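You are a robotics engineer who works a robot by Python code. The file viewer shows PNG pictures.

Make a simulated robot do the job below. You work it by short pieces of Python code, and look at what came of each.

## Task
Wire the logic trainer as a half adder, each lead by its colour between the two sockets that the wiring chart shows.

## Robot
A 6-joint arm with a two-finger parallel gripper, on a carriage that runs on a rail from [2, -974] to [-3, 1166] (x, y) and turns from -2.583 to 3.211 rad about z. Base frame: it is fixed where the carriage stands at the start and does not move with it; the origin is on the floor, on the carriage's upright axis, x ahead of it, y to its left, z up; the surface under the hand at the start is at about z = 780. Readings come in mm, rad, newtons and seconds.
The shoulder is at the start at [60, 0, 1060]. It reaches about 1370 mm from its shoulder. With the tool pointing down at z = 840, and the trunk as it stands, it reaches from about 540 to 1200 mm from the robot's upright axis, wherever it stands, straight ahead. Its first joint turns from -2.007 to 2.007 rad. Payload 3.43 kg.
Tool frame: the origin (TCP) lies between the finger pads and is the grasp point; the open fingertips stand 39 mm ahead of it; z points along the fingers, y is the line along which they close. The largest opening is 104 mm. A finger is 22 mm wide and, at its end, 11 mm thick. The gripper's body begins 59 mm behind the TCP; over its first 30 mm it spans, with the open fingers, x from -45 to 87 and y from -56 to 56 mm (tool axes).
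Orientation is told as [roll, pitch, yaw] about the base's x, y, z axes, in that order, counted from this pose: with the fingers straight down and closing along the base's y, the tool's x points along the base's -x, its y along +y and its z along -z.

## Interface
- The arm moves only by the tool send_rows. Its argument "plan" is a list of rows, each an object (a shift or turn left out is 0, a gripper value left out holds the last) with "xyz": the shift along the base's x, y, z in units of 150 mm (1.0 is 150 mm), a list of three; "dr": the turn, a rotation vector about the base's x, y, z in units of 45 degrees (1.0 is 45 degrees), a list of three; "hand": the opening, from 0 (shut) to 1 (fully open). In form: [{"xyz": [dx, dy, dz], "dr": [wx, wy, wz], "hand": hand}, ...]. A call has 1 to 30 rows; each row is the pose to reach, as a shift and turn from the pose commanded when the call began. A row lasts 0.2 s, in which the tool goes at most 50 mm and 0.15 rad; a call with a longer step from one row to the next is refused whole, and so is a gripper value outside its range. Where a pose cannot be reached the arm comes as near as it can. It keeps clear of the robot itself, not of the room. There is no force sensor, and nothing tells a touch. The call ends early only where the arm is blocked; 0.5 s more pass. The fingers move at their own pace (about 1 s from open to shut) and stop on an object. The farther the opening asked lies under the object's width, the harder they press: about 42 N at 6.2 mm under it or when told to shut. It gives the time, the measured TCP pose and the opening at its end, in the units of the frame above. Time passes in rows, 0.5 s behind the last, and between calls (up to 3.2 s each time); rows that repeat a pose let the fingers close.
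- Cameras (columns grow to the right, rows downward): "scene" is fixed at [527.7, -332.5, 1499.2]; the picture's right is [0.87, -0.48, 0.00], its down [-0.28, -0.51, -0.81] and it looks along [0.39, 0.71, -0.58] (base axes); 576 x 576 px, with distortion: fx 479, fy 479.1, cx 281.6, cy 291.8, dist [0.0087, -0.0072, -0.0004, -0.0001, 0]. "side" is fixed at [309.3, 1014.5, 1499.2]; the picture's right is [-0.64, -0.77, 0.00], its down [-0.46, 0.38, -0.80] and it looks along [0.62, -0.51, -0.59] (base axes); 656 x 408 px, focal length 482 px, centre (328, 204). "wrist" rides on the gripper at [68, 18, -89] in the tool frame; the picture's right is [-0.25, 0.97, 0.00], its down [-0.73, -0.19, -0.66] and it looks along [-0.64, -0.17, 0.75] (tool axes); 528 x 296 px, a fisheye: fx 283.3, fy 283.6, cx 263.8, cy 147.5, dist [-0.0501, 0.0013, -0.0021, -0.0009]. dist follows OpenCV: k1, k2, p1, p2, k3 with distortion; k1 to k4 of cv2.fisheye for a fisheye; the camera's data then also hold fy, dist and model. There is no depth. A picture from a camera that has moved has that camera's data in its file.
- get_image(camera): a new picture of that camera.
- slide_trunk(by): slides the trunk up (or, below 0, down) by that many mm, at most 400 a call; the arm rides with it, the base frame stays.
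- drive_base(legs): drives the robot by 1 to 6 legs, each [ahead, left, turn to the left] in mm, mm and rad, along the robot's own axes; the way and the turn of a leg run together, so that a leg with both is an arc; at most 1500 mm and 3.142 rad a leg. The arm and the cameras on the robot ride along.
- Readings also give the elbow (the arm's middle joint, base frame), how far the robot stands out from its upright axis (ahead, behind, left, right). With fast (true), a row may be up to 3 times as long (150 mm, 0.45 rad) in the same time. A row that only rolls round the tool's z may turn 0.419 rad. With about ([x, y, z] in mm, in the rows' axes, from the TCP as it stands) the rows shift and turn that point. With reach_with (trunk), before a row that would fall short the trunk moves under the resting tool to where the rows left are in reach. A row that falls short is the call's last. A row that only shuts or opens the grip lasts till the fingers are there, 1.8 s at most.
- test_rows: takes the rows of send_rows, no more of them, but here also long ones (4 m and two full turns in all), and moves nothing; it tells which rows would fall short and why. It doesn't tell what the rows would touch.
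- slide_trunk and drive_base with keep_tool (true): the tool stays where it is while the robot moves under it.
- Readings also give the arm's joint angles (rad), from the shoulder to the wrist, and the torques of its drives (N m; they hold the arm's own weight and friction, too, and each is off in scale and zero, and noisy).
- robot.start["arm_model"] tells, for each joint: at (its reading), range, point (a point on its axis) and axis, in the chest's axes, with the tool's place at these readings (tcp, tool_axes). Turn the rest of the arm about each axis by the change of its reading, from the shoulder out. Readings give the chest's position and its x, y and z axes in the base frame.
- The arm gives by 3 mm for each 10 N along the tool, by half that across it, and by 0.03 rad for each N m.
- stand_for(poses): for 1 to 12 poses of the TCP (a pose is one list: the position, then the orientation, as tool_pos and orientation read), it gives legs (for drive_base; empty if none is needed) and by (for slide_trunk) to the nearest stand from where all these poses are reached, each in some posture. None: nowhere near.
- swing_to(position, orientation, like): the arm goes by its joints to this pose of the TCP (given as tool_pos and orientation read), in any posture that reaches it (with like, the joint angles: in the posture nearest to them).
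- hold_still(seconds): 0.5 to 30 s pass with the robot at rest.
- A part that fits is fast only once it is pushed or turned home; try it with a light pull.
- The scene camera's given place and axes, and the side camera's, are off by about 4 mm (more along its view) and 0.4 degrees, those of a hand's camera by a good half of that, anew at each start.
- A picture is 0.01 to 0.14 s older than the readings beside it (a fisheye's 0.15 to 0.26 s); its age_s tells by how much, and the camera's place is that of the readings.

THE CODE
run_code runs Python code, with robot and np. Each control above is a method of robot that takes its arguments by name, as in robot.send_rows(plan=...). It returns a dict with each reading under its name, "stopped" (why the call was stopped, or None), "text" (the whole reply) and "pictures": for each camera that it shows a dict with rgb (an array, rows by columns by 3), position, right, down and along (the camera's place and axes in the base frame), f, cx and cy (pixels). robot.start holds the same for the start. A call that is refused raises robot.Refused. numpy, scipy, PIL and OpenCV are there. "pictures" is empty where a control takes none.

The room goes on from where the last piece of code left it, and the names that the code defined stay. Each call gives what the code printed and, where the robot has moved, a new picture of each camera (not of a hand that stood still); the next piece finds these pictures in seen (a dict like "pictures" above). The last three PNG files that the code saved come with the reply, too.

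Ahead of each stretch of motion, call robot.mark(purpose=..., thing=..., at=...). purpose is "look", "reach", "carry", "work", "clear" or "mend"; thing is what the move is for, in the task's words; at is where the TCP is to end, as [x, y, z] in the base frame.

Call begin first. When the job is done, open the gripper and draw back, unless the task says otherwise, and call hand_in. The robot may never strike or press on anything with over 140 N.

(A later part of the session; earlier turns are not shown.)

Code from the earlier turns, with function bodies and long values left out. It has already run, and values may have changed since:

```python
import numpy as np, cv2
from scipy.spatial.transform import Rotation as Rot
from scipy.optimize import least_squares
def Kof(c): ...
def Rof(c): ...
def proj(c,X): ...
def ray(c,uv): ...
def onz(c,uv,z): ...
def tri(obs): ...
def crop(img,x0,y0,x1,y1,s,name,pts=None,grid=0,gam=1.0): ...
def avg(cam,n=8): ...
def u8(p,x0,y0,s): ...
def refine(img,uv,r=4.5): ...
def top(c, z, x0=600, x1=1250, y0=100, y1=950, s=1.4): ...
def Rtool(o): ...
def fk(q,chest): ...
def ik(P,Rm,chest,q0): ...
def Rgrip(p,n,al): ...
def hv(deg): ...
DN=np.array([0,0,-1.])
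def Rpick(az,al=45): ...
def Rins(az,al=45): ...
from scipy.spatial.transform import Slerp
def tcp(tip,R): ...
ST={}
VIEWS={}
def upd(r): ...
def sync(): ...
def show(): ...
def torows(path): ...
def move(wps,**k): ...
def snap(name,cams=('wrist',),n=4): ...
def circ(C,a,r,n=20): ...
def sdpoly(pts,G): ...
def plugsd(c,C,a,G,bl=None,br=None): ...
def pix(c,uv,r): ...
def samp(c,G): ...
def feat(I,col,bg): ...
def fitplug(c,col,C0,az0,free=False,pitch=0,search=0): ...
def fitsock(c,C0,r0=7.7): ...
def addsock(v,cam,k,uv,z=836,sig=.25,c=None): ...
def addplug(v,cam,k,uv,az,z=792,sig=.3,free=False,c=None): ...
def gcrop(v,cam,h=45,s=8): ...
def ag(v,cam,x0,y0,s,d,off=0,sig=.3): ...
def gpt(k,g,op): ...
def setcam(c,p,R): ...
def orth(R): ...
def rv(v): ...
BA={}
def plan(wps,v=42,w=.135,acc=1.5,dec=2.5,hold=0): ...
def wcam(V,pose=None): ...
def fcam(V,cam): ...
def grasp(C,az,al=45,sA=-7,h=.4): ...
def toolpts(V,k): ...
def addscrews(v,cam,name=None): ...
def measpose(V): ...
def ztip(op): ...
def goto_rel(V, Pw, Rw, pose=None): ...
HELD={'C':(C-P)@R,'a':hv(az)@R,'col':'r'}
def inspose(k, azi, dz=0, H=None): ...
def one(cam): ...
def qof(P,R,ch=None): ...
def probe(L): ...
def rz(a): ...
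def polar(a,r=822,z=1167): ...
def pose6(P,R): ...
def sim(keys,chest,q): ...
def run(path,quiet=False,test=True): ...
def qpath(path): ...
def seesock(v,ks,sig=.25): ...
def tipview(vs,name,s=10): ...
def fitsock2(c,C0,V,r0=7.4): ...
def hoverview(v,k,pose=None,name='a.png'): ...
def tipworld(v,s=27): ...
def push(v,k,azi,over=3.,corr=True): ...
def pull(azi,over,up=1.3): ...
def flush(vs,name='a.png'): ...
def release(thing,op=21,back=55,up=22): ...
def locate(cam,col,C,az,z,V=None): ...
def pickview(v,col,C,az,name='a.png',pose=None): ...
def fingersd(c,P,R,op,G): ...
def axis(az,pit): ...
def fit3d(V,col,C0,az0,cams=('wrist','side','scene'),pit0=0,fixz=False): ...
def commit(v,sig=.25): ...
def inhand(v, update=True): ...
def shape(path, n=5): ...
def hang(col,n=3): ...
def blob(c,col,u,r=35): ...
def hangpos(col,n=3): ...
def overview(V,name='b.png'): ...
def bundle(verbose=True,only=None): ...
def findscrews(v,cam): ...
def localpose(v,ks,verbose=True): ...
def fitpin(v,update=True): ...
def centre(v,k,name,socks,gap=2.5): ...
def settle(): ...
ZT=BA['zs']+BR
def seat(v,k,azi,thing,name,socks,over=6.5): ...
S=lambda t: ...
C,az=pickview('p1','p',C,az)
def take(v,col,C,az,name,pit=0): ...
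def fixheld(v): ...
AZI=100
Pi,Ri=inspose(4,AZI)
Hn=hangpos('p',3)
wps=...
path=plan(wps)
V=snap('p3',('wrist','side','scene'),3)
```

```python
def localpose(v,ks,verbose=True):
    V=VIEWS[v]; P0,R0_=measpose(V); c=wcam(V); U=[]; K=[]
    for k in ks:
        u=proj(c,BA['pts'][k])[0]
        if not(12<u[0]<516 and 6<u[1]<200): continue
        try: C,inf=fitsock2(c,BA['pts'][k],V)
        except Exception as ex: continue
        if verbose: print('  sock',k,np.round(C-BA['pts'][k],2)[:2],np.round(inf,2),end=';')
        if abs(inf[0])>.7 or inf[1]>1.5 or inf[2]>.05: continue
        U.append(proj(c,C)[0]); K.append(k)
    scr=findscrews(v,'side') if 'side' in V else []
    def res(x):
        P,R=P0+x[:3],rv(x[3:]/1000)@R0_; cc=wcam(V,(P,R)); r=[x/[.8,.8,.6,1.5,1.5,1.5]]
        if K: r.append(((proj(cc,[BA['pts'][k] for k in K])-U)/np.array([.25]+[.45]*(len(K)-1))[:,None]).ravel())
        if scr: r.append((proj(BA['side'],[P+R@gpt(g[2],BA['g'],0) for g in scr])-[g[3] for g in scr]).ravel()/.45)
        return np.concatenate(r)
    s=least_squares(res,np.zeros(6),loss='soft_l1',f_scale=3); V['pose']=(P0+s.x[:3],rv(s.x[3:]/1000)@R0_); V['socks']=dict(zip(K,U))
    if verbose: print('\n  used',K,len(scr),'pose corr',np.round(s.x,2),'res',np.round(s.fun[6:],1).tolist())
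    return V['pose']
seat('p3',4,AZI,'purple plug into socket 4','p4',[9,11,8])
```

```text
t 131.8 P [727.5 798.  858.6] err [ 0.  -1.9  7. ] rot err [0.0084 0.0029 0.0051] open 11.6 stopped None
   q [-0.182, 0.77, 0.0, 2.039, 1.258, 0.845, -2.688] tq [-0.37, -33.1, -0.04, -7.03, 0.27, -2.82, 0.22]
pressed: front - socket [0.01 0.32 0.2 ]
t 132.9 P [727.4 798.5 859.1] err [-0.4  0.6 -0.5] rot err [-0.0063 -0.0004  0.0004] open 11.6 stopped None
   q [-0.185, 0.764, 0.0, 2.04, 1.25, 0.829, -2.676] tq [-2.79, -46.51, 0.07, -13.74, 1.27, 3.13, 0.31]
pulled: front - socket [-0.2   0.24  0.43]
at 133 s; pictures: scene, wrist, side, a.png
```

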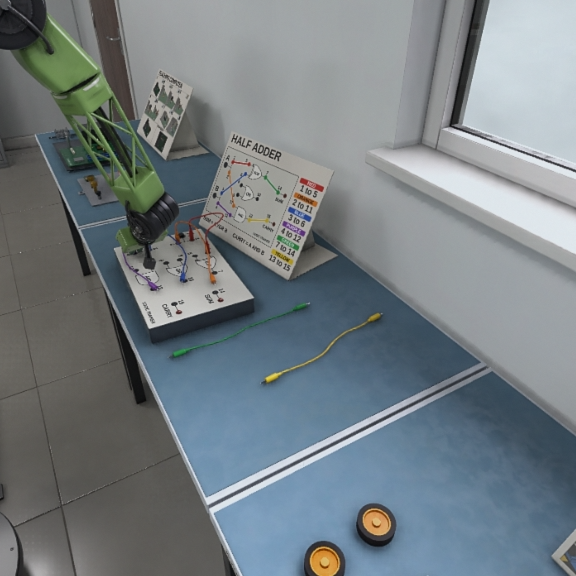

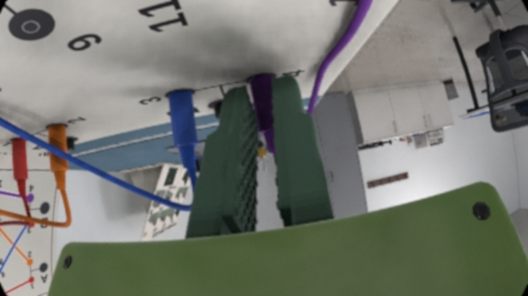

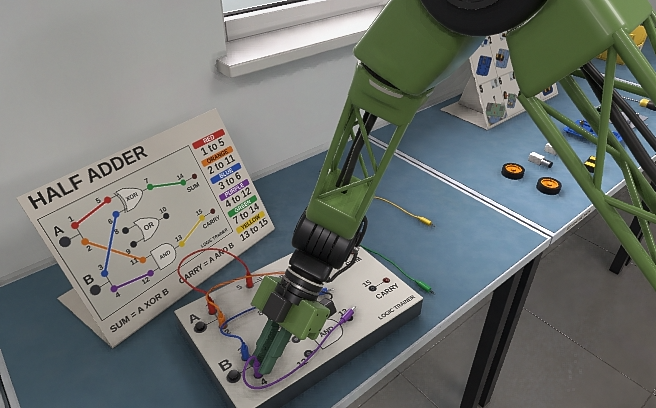

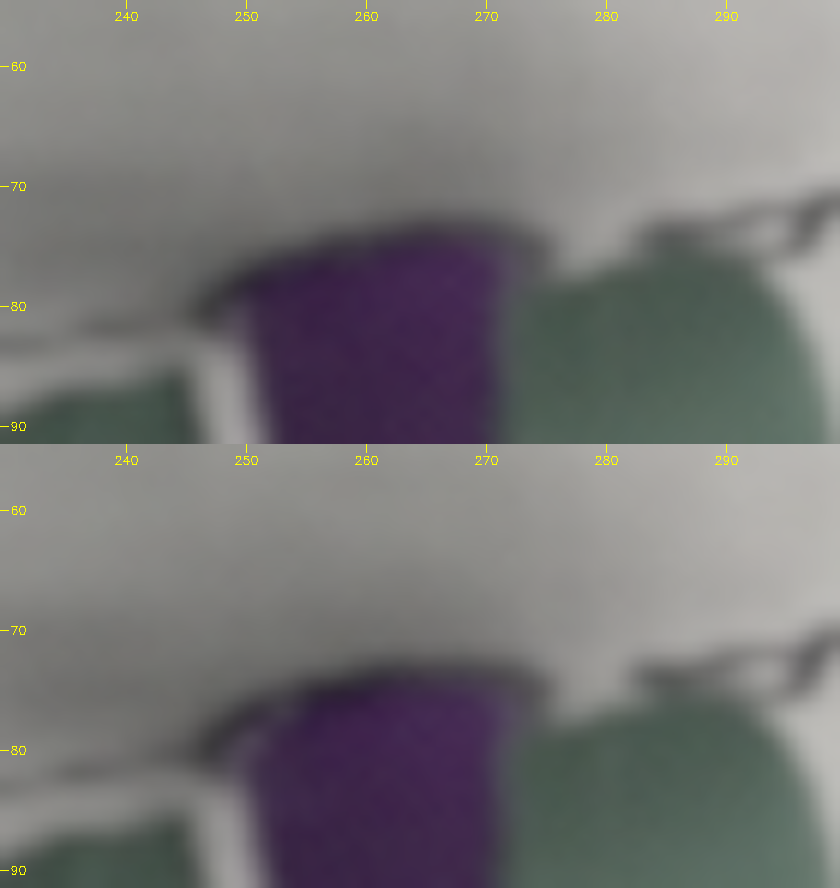

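```python
release('purple plug in socket 4',back=60,up=30)
V=snap('p5',('side','scene'),3)
c=fcam(V,'side'); C=onz(c,(348,315),ZT)[0]; C,az,inf=fitplug(c,'p',C,-70); print(C,az,inf)
c=fcam(V,'scene'); print(fitplug(c,'p',C,az))
Pg,Rg=grasp(C,az); probe([(ST['cP']+[0,-60,40],ST['cR']),(Pg+[0,0,30],Rg),(Pg,Rg)]); overview(V)
```

```text
t 135.0 P [735.9 755.4 934.3] err [ 0.8 -0.9  2.1] rot err [ 0.0015 -0.0041  0.0014] open 21.3 stopped None
   q [-0.124, 0.667, 0.0, 2.021, 1.115, 0.901, -2.553] tq [-1.22, -39.1, -0.11, -12.05, 0.92, 1.15, 0.2]
[720.64007763 632.86696949 836.07876765] -77.23584743430335 [ 1.05300177 -0.6976688   0.          0.06186803]
(array([720.04395297, 635.12480299, 836.07876765]), np.float64(-78.0720436499884), array([ 1.01011606, -0.59358147,  0.        ,  0.0454263 ]))
[[717.0, 648.0, 854.0]] [-0.41  0.76  2.1   2.01 -0.87 -3.51] would fall short: row 2, 3 (row 2: the arm would meet the robot's body; short by 14.0 mm and 0.209 rad; no clear posture reaches the last pose from here; it does with the tool turned by [0.157, 0.175, -0.122] rad about the base axes; with reach_with the robot looks for a place from which the rows are in reach)
at 135 s; pictures: scene, wrist, side, b.png
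```

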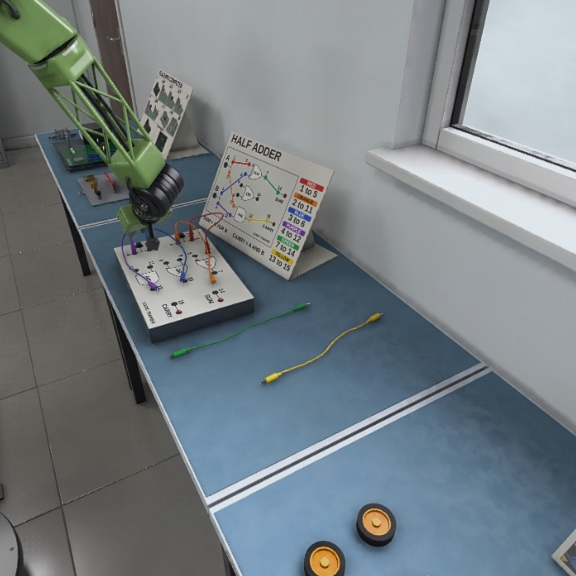

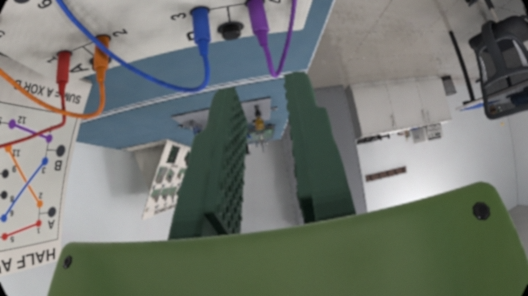

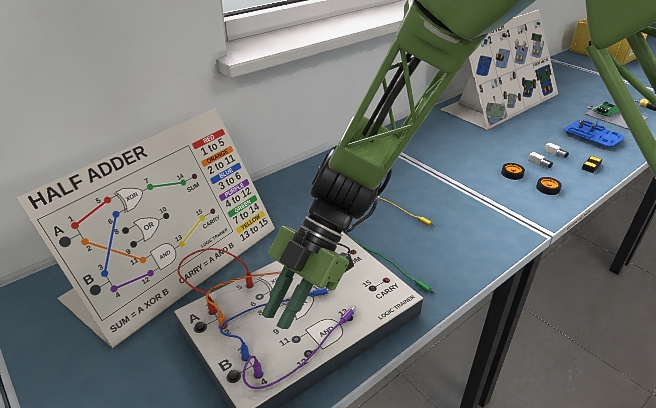

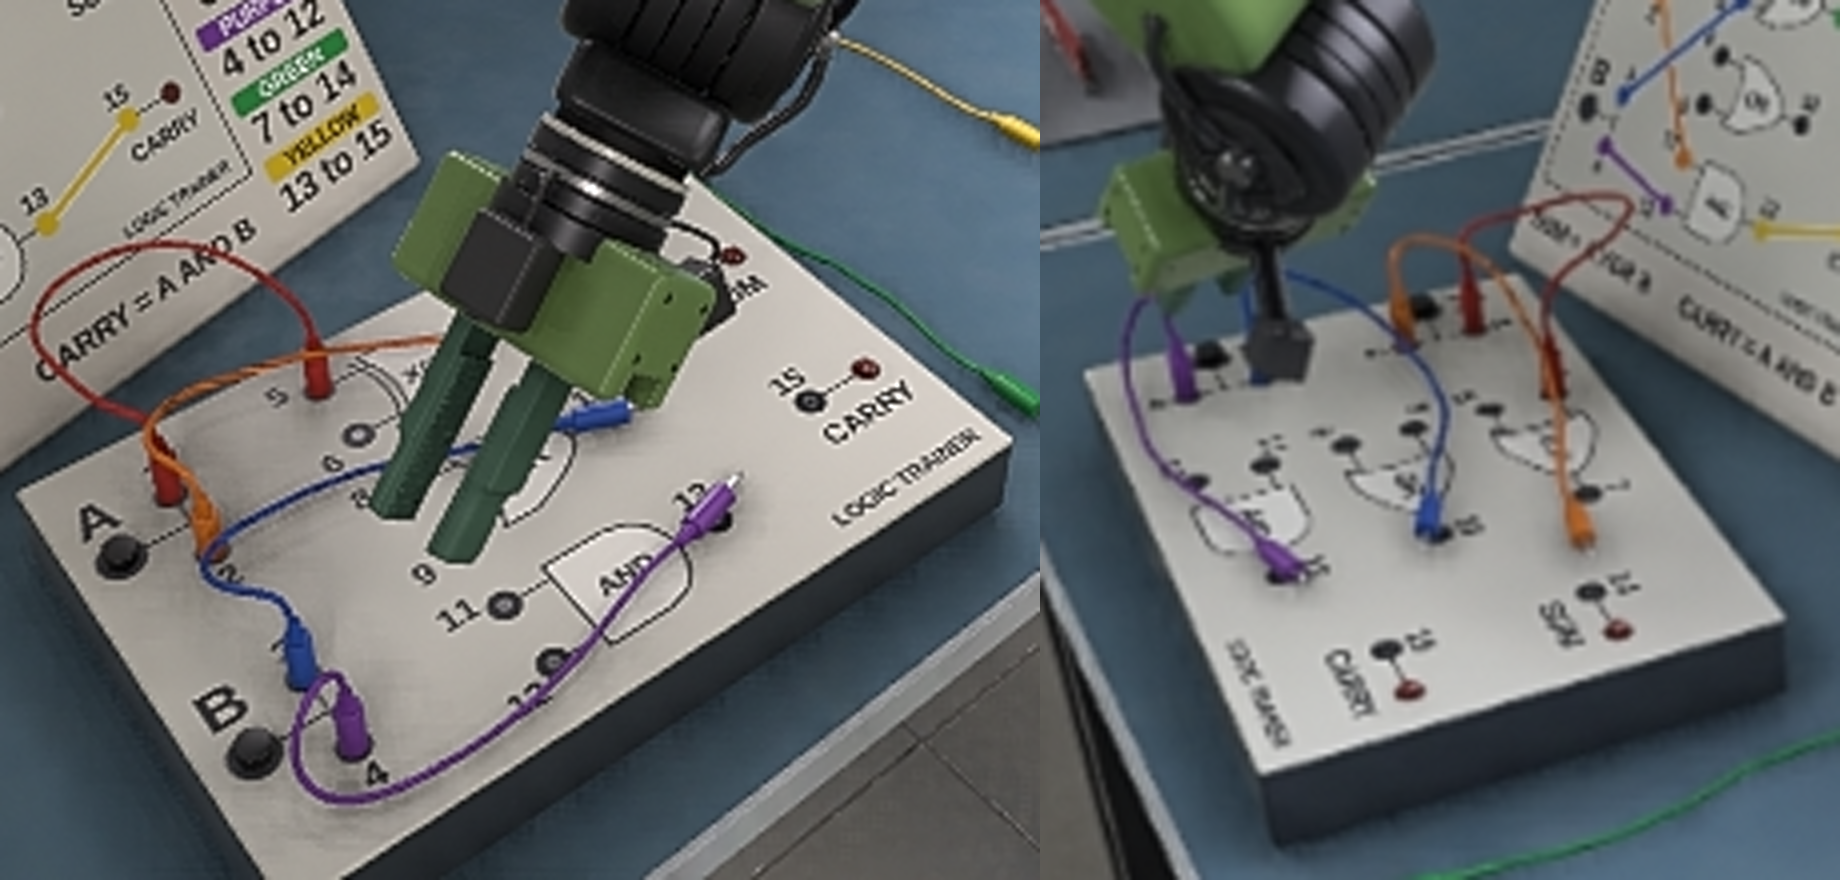

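```python
robot.mark(purpose='reach',thing='purple lead, second plug',at=Pg.tolist())
r=robot.drive_base(legs=[[0,75,0]],keep_tool=True); upd(r); show(); sync(); CH=np.array(r['chest position']); print(CH)
sl=Slerp([0,1],Rot.from_matrix([ST['cR'],Rg])); S=lambda t: sl(t).as_matrix()
path=plan([((740,700,965),S(.5),None),(Pg+[0,0,30],Rg,20/104)]); qpath(path); run(path); settle()
V=snap('p6',('wrist','side','scene'),3); localpose('p6',[15,14])
C,az=pickview('p6','p',C,az); fit3d(V,'p',C,az,('wrist','side')); C,az,pit=fit3d(V,'p',C,az,('wrist',),fixz=True); overview(V)
```

```text
t 137.2 P [734.  755.6 932.8] err [-1.1 -0.7  0.6] rot err [ 0.0015 -0.0041  0.0014] open 21.3 stopped None
   q [-0.017, 0.663, 0.0, 2.032, 1.04, 0.937, -2.588] tq [-1.49, -39.03, -0.21, -12.44, 0.93, 1.4, 0.46]
[ -2.2 598.9 965.7]
rows 14 max dq [0.03 0.04 0.03 0.24 0.08 0.23] min [-0.3   0.54  2.01 -1.22  0.58 -2.59] max [-0.02  0.7   2.15  1.04  0.94 -0.39]
t 140.5 P [716.6 647.6 883. ] err [-0.6 -0.4 -1.1] rot err [-0.0016 -0.0047  0.0027] open 19.8 stopped None
   q [-0.311, 0.7, 0.0, 2.154, -1.227, 0.848, -0.38] tq [-1.2, -39.86, -0.77, -9.32, 0.35, 1.26, 0.11]
  sock 14 [-1.02  0.73] [-0.14  0.97  0.03];
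  used [14] 2 pose corr [ 0.43 -0.17  0.34 -0.78 -0.69 -0.28] res [-0.3, -0.4, 0.3, -0.3, 0.1, -0.4]
plug [720.57 633.09 836.08] -76.45 [ 1.25 -0.1  -0.88  0.09]
fit3d ('wrist', 'side') [720.36 633.63 837.86] az -75.5 pitch -6.0 [ 1.27 -0.32  1.1   2.  ]
fit3d ('wrist',) [720.69 633.23 836.08] az -76.3 pitch -0.0 [ 1.17 -0.29]
at 141 s; pictures: scene, wrist, side, a.png, b.png
```

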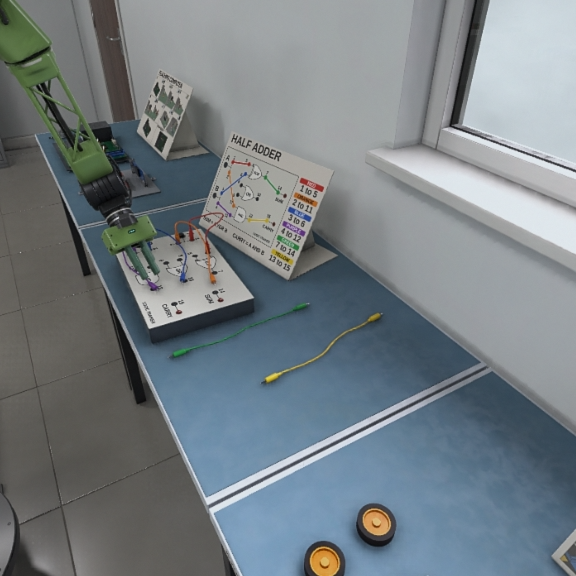

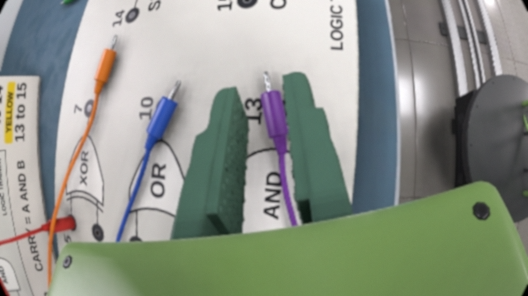

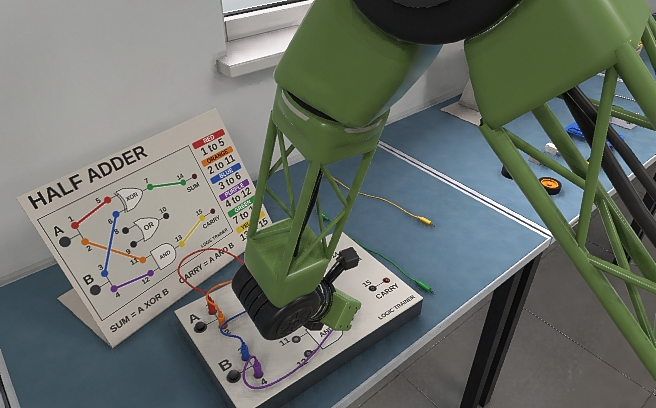

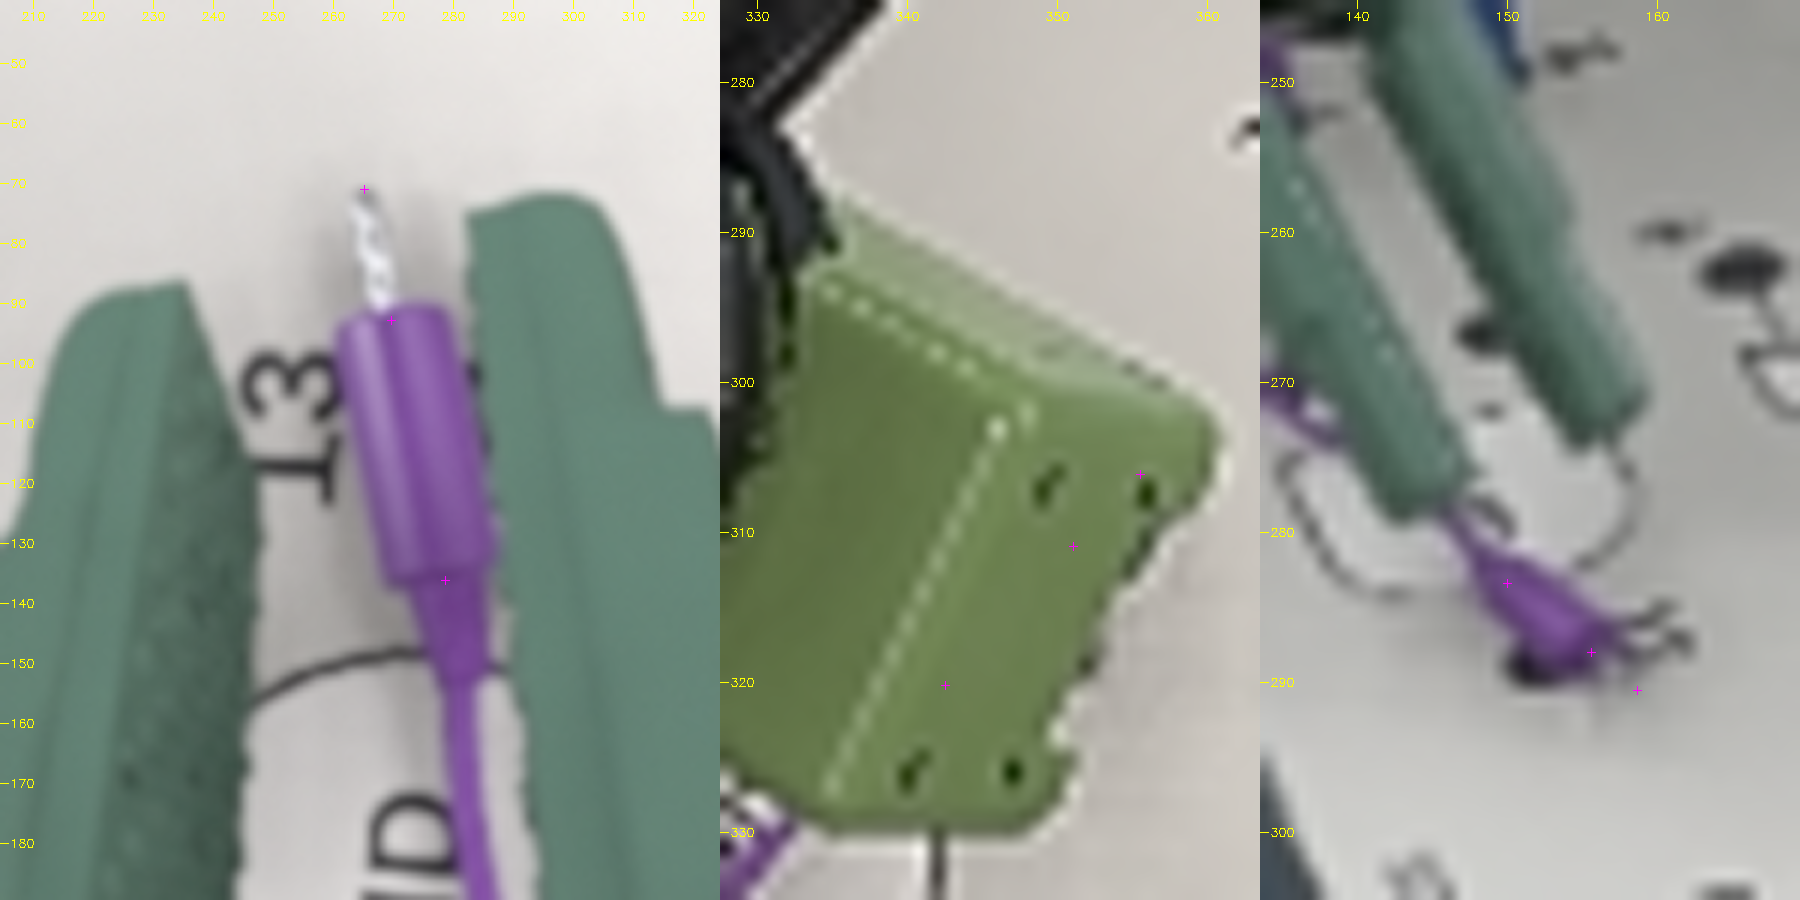

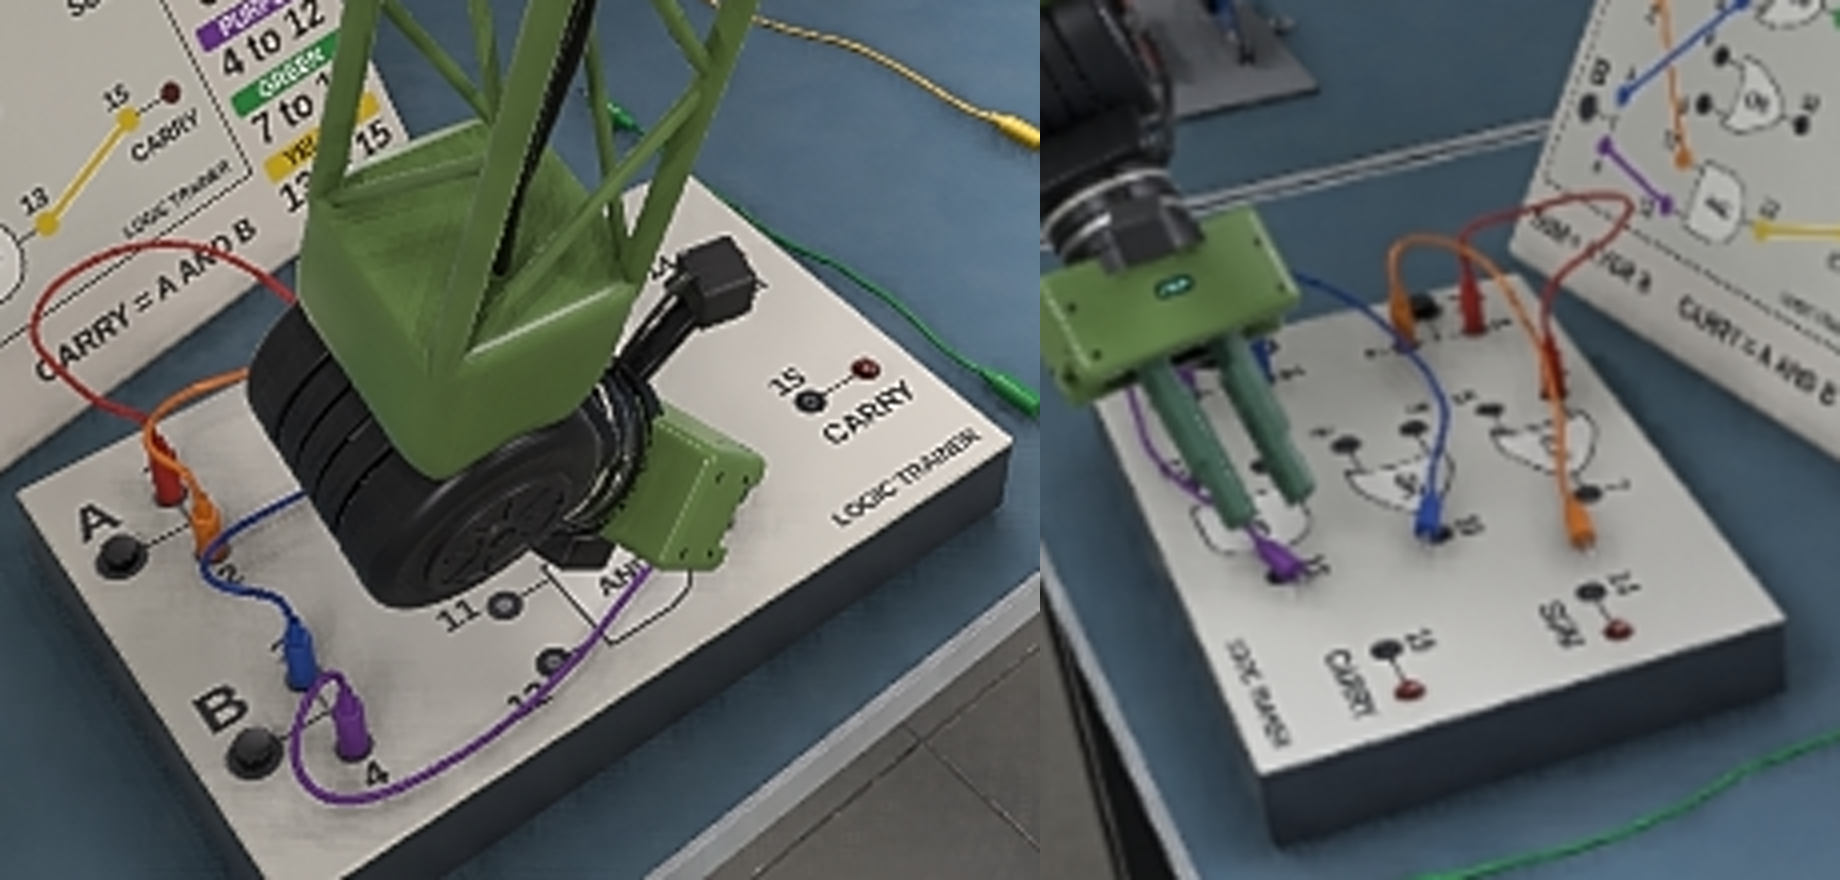

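```python
def carry2(k,azi,thing,name,socks,via=None,lift=30,hover=19):
    global Pi,Ri
    Pi,Ri=inspose(k,azi); robot.mark(purpose='carry',thing=thing,at=Pi.tolist())
    sl=Slerp([0,1],Rot.from_matrix([ST['cR'],Ri])); S=lambda t: sl(t).as_matrix(); P0=ST['cP']
    via=via or [((P0[:2]*.55+Pi[:2]*.45).tolist()+[928],.55)]
    path=plan([(P0+[0,0,lift],S(.08),None,20)]+[(p,S(t),None) for p,t in via]+[(Pi-8*hv(azi)+[0,0,44],Ri,None),(Pi+[0,0,hover],Ri,None,16)]); qpath(path); run(path); settle()
    V=snap(name,('wrist','side','scene'),3); fitpin(name); localpose(name,socks); hoverview(name,k); overview(V)
take('p6','p',C,az,'p7'); fixheld('p7')
AZI=98; carry2(12,AZI,'purple lead, second plug to socket 12','p8',[12,11,9,8])
```

```text
shift [ -0.    0.6 -30. ]
t 143.0 P [716.3 648.6 854.2] err [-0.9  0.   0.1] rot err [-0.0001 -0.0047  0.0043] open 11.5 stopped None
   q [-0.311, 0.742, 0.0, 2.162, -1.279, 0.827, -0.325] tq [-2.0, -39.33, 0.1, -6.8, 0.34, 1.16, 0.33]
dz 0.21 [-1.85  0.   23.75] [0.708 0.    0.706]
p7 in hand: along -0.60 side 0.01 1.18
rows 16 max dq [0.03 0.05 0.01 0.3  0.1  0.29] min [-0.31  0.55  2.1  -1.28  0.46 -2.75] max [ 0.06  0.74  2.16  1.11  0.9  -0.32]
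t 146.7 P [706.8 714.2 876.6] err [-1.   1.4 -0.7] rot err [-0.0015  0.0026  0.0024] open 11.5 stopped None
   q [0.049, 0.719, 0.0, 2.119, 1.114, 0.885, -2.749] tq [-1.99, -41.03, -0.06, -9.22, 0.78, 1.44, 0.4]
p8 pin: along -0.71 side -0.18 rms 0.077
  sock 12 [-0.18  1.26] [-0.02  1.02  0.04];  sock 11 [-0.5  1.2] [-0.02  1.04  0.04];  sock 9 [-0.22  1.13] [-0.08  1.04  0.03];  sock 8 [-0.38  1.18] [-0.13  0.98  0.03];
  used [12, 11, 9, 8] 1 pose corr [ 0.25 -1.09 -0.04 -0.29 -0.19 -0.18] res [0.6, -0.3, -1.1, 0.3, 0.1, 0.1, -0.4, 0.2, 0.4, -0.1]
tip - socket [-0.14 -0.38  4.55] front z 18.55 axis [-0.002 -0.003 -1.   ]
at 147 s; pictures: scene, wrist, side, a.png, b.png
```

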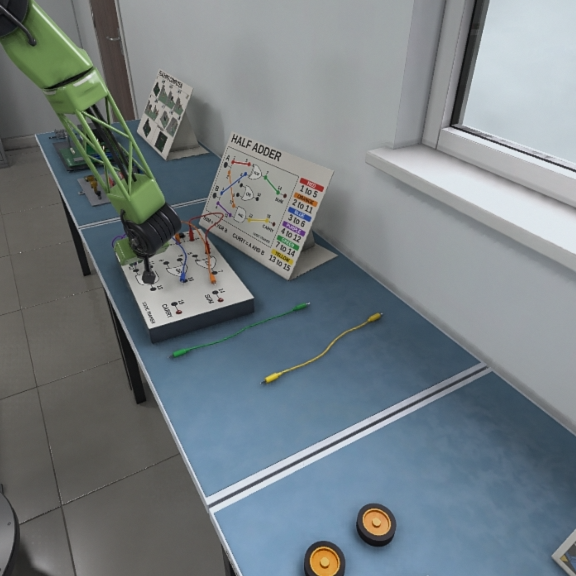

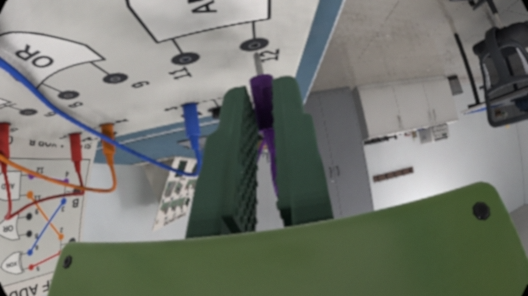

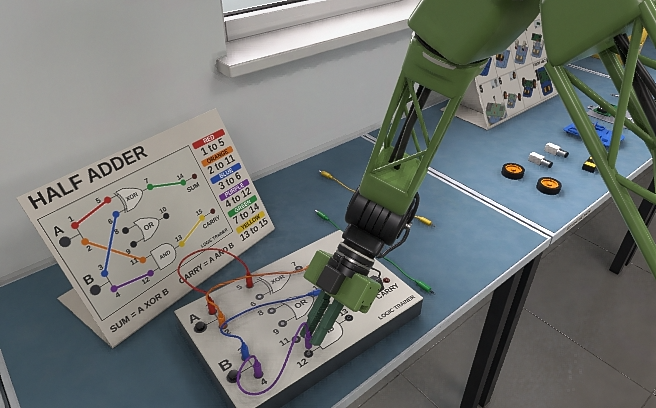

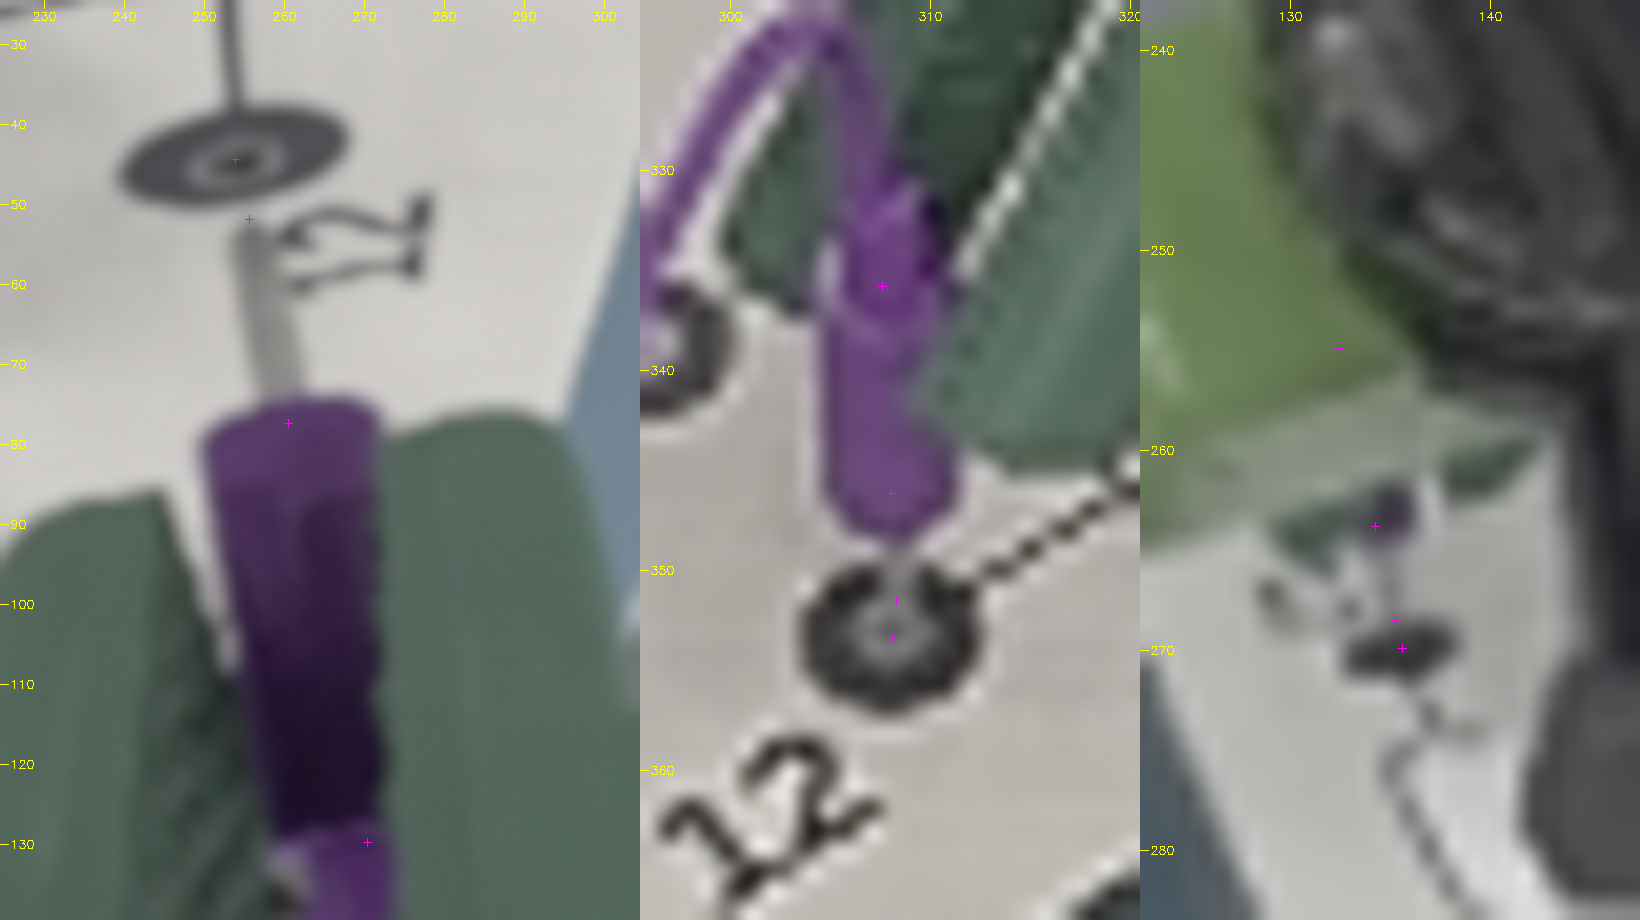

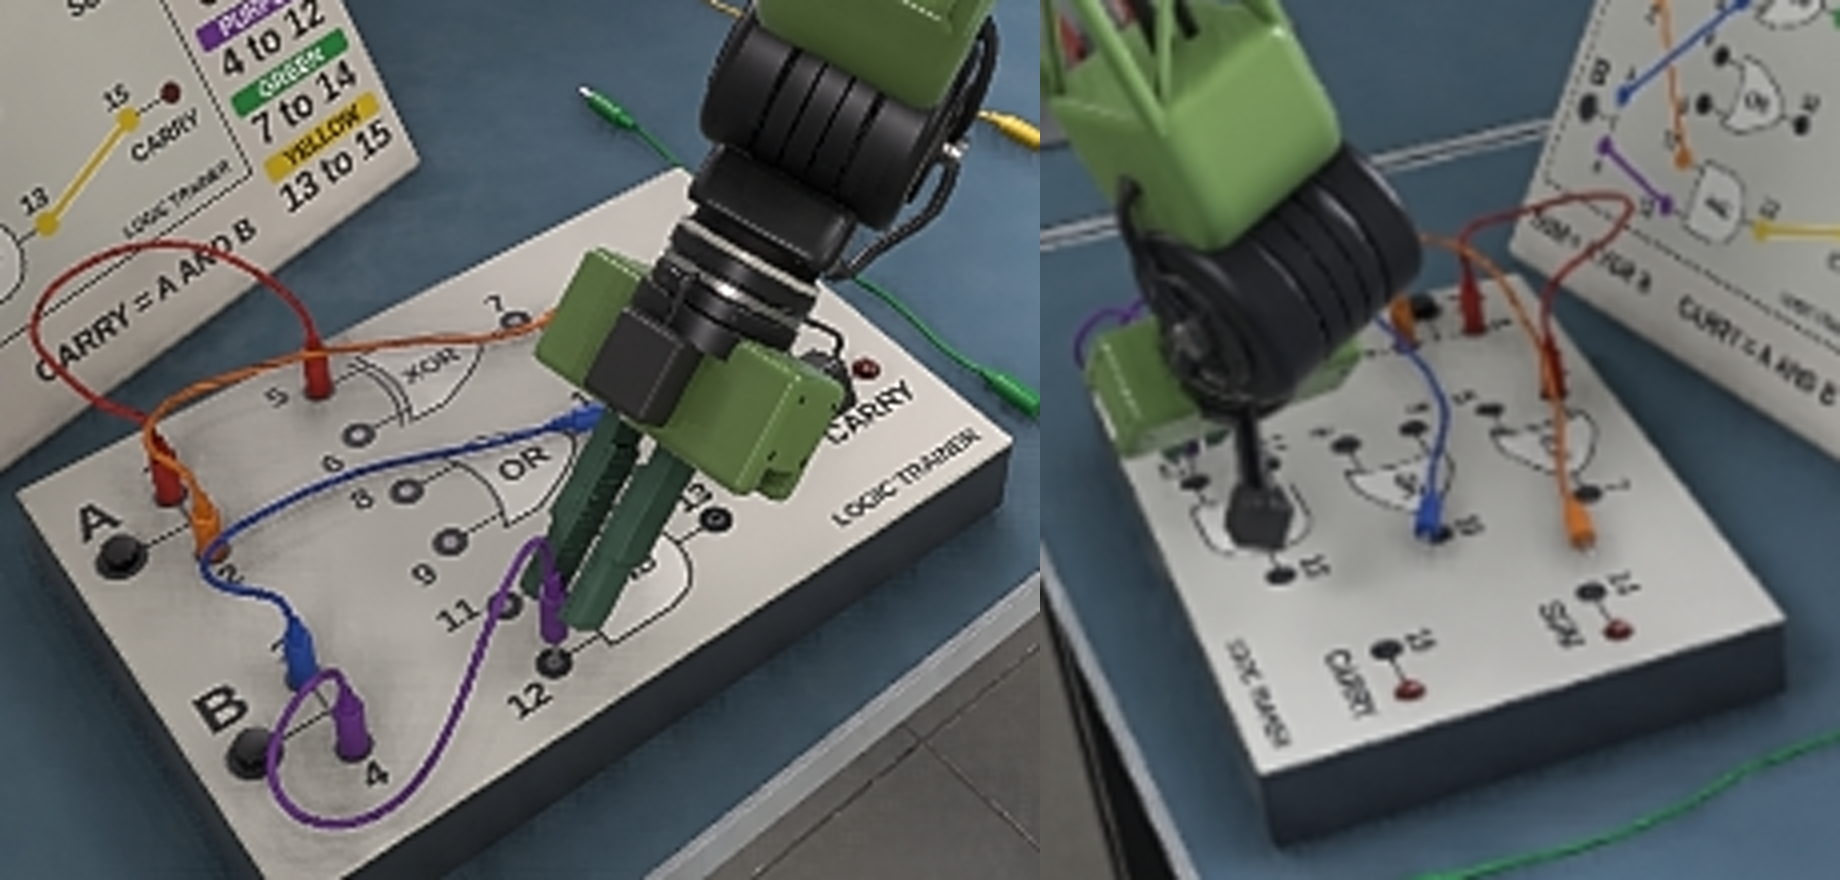

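```python
def seat(v,k,azi,thing,name,socks,over=6.5,up=.9):
    e=tipworld(v)-BA['pts'][k]; fz=tipworld(v,13)[2]-BA['zs']; P0=ST['cP'].copy(); R=ST['cR']; lat=-np.r_[e[:2],0]
    robot.mark(purpose='work',thing=thing,at=(ST['P']+lat-[0,0,fz]).tolist())
    ds=[e[2]*.4,e[2]+.3,e[2]+5,e[2]+10,fz+1,fz+over*.7,fz+over,fz+over,fz+over]
    run([(P0+lat+[0,0,-d]+hv(azi)*max(0,d-fz)*.3,R,None) for d in ds])
    V=snap(name+'a',('wrist',),2); localpose(name+'a',socks,False); t=tipworld(name+'a',13)-BA['pts'][k]; print('pressed: front - socket',np.round(t,2),list(V['socks']))
    if abs(t[2])>1.4: flush([name+'a']); raise RuntimeError('not home')
    P0=ST['cP'].copy(); N=P0+[0,0,over+t[2]]-hv(azi)*over*.3
    run([((P0+N)/2,R,None)]+[(N+[0,0,up],R,None)]*4)
    V=snap(name+'b',('wrist',),2); localpose(name+'b',socks,False); t2=tipworld(name+'b',13)-BA['pts'][k]; print('pulled: front - socket',np.round(t2,2))
    flush([name+'a',name+'b'])
seat('p8',12,AZI,'purple plug into socket 12','p9',[11,9,8])
```

```text
t 149.1 P [707.6 713.1 858.2] err [-0.  -2.   5.9] rot err [ 0.0066  0.0023 -0.    ] open 11.5 stopped None
   q [0.049, 0.749, 0.0, 2.121, 1.14, 0.876, -2.789] tq [-5.39, -33.58, -0.3, -5.46, 0.49, -1.39, 0.29]
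pressed: front - socket [ 0.31  1.07 -0.33] [11, 9, 8]
t 150.2 P [707.7 713.5 858.5] err [-0.2  0.3 -0.8] rot err [-0.0054  0.0014 -0.0003] open 11.5 stopped None
   q [0.045, 0.745, 0.0, 2.121, 1.133, 0.869, -2.779] tq [-3.02, -42.29, -0.52, -10.87, 1.31, 2.32, 0.23]
pulled: front - socket [ 0.34  1.32 -0.31]
at 150 s; pictures: scene, wrist, side, a.png
```

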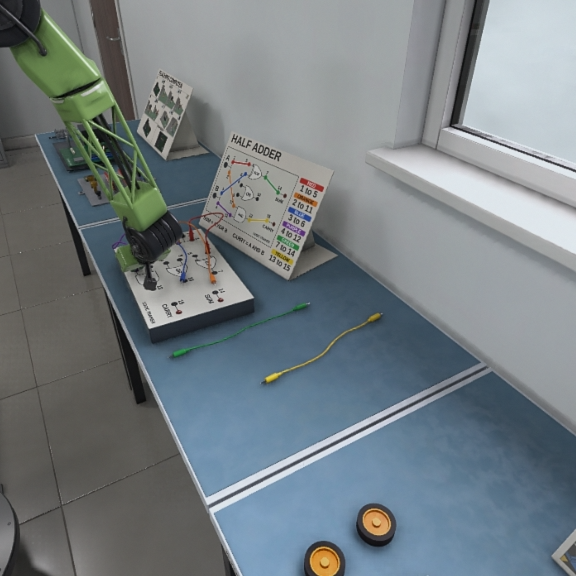

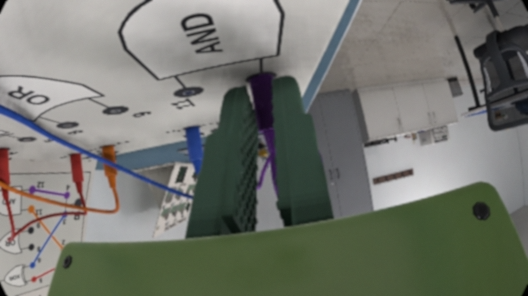

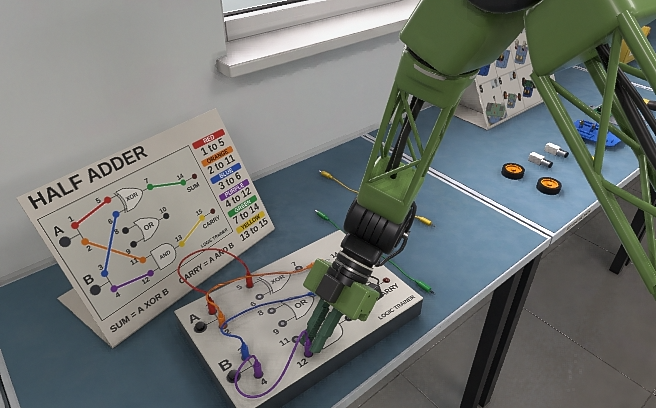

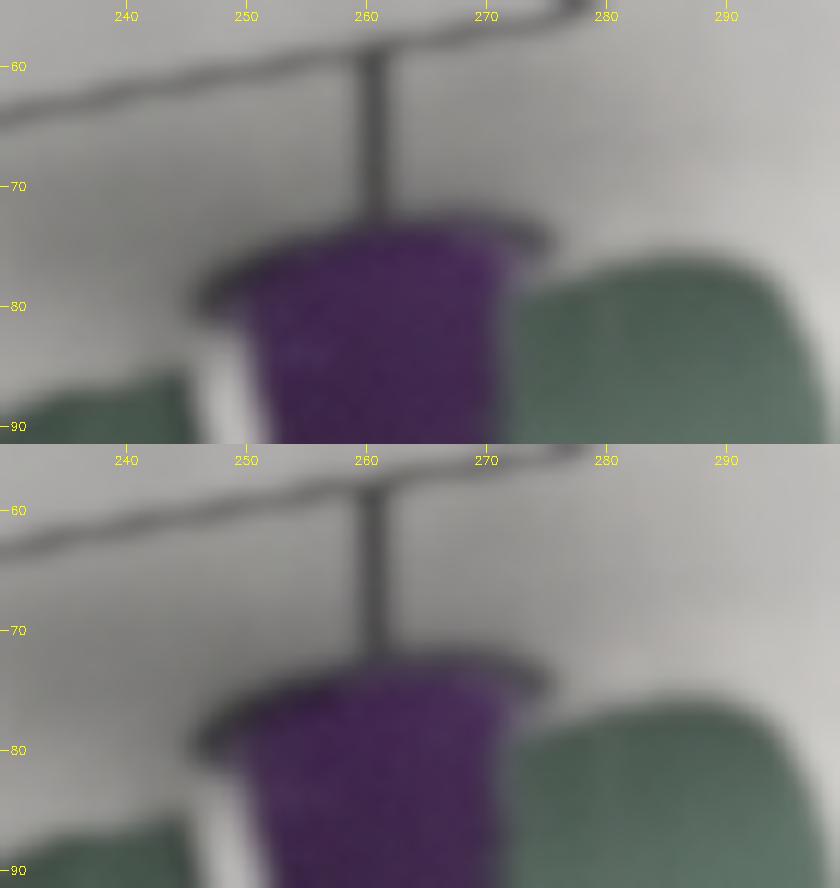

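```python
release('purple plug in socket 12')
c=fcam(VIEWS['p1'],'side'); C,az,inf=fitplug(c,'o',onz(c,(318,263),ZT)[0],-105); print(C,az,inf)
C,az,c=locate('scene','o',C,az,ZT)
c=wcam(VIEWS['p6'],VIEWS['p6']['pose']); C,az,inf=fitplug(c,'o',C,az); print(C,az,inf)
Pg,Rg=grasp(C,az)
robot.mark(purpose='reach',thing='orange lead, second plug',at=Pg.tolist())
sl=Slerp([0,1],Rot.from_matrix([ST['cR'],Rg])); S=lambda t: sl(t).as_matrix()
path=plan([((790,625,955),S(.55),None),(Pg+[0,0,30],Rg,20/104)]); qpath(path); run(path); settle()
V=snap('o5',('wrist','side','scene'),3); localpose('o5',[14,13,15])
C,az=pickview('o5','o',C,az); fit3d(V,'o',C,az,('wrist','side')); C,az,pit=fit3d(V,'o',C,az,('wrist',),fixz=True); overview(V)
```

```text
t 151.9 P [712.7 675.4 918.4] err [-0.6  0.8 -1.8] rot err [ 0.0011 -0.002   0.0005] open 21.6 stopped None
   q [0.105, 0.665, 0.0, 2.087, 1.014, 0.944, -2.672] tq [-2.02, -39.25, -0.51, -10.51, 0.88, 1.41, 0.25]
[856.72349082 591.98198556 836.07876765] -102.01821692409185 [ 0.84958118 -0.48000292  0.          0.03753917]
scene [857.7 595.6 836.1] -102.9 [ 1.24 -1.    0.    0.03]
[856.27029359 591.5464378  836.07876765] -103.07096351820519 [ 1.47935486 -0.75601913  0.          0.05183933]
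rows 14 max dq [0.03 0.06 0.04 0.2  0.09 0.22] min [-0.18  0.59  1.68 -0.79  0.71 -2.67] max [ 0.1   0.85  2.09  1.01  1.14 -0.62]
t 155.2 P [859.5 607.5 886.6] err [-0.3  0.9  2.5] rot err [-0.0033  0.0015 -0.0044] open 19.9 stopped None
   q [-0.188, 0.848, 0.0, 1.679, -0.789, 1.147, -0.618] tq [-1.72, -46.25, -0.33, -14.08, 0.06, 1.1, 0.32]
  sock 14 [-0.05  1.13] [-0.01  1.06  0.03];  sock 13 [-0.34  1.21] [-0.08  0.99  0.03];
  used [14, 13] 3 pose corr [ 0.05 -1.14 -0.05  0.03 -0.24  0.09] res [0.1, -0.1, -0.5, 0.1, -0.1, 0.1, -0.3, 0.1, -0.1, 0.3]
plug [856.48 591.19 836.08] -102.88 [ 1.35 -0.07 -0.79  0.12]
fit3d ('wrist', 'side') [856.62 591.3  835.48] az -102.7 pitch -2.5 [ 1.37 -0.1   0.8  -0.74]
fit3d ('wrist',) [856.58 591.4  836.08] az -103.0 pitch -0.0 [ 1.35 -0.14]
at 156 s; pictures: scene, wrist, side, a.png, b.png
```

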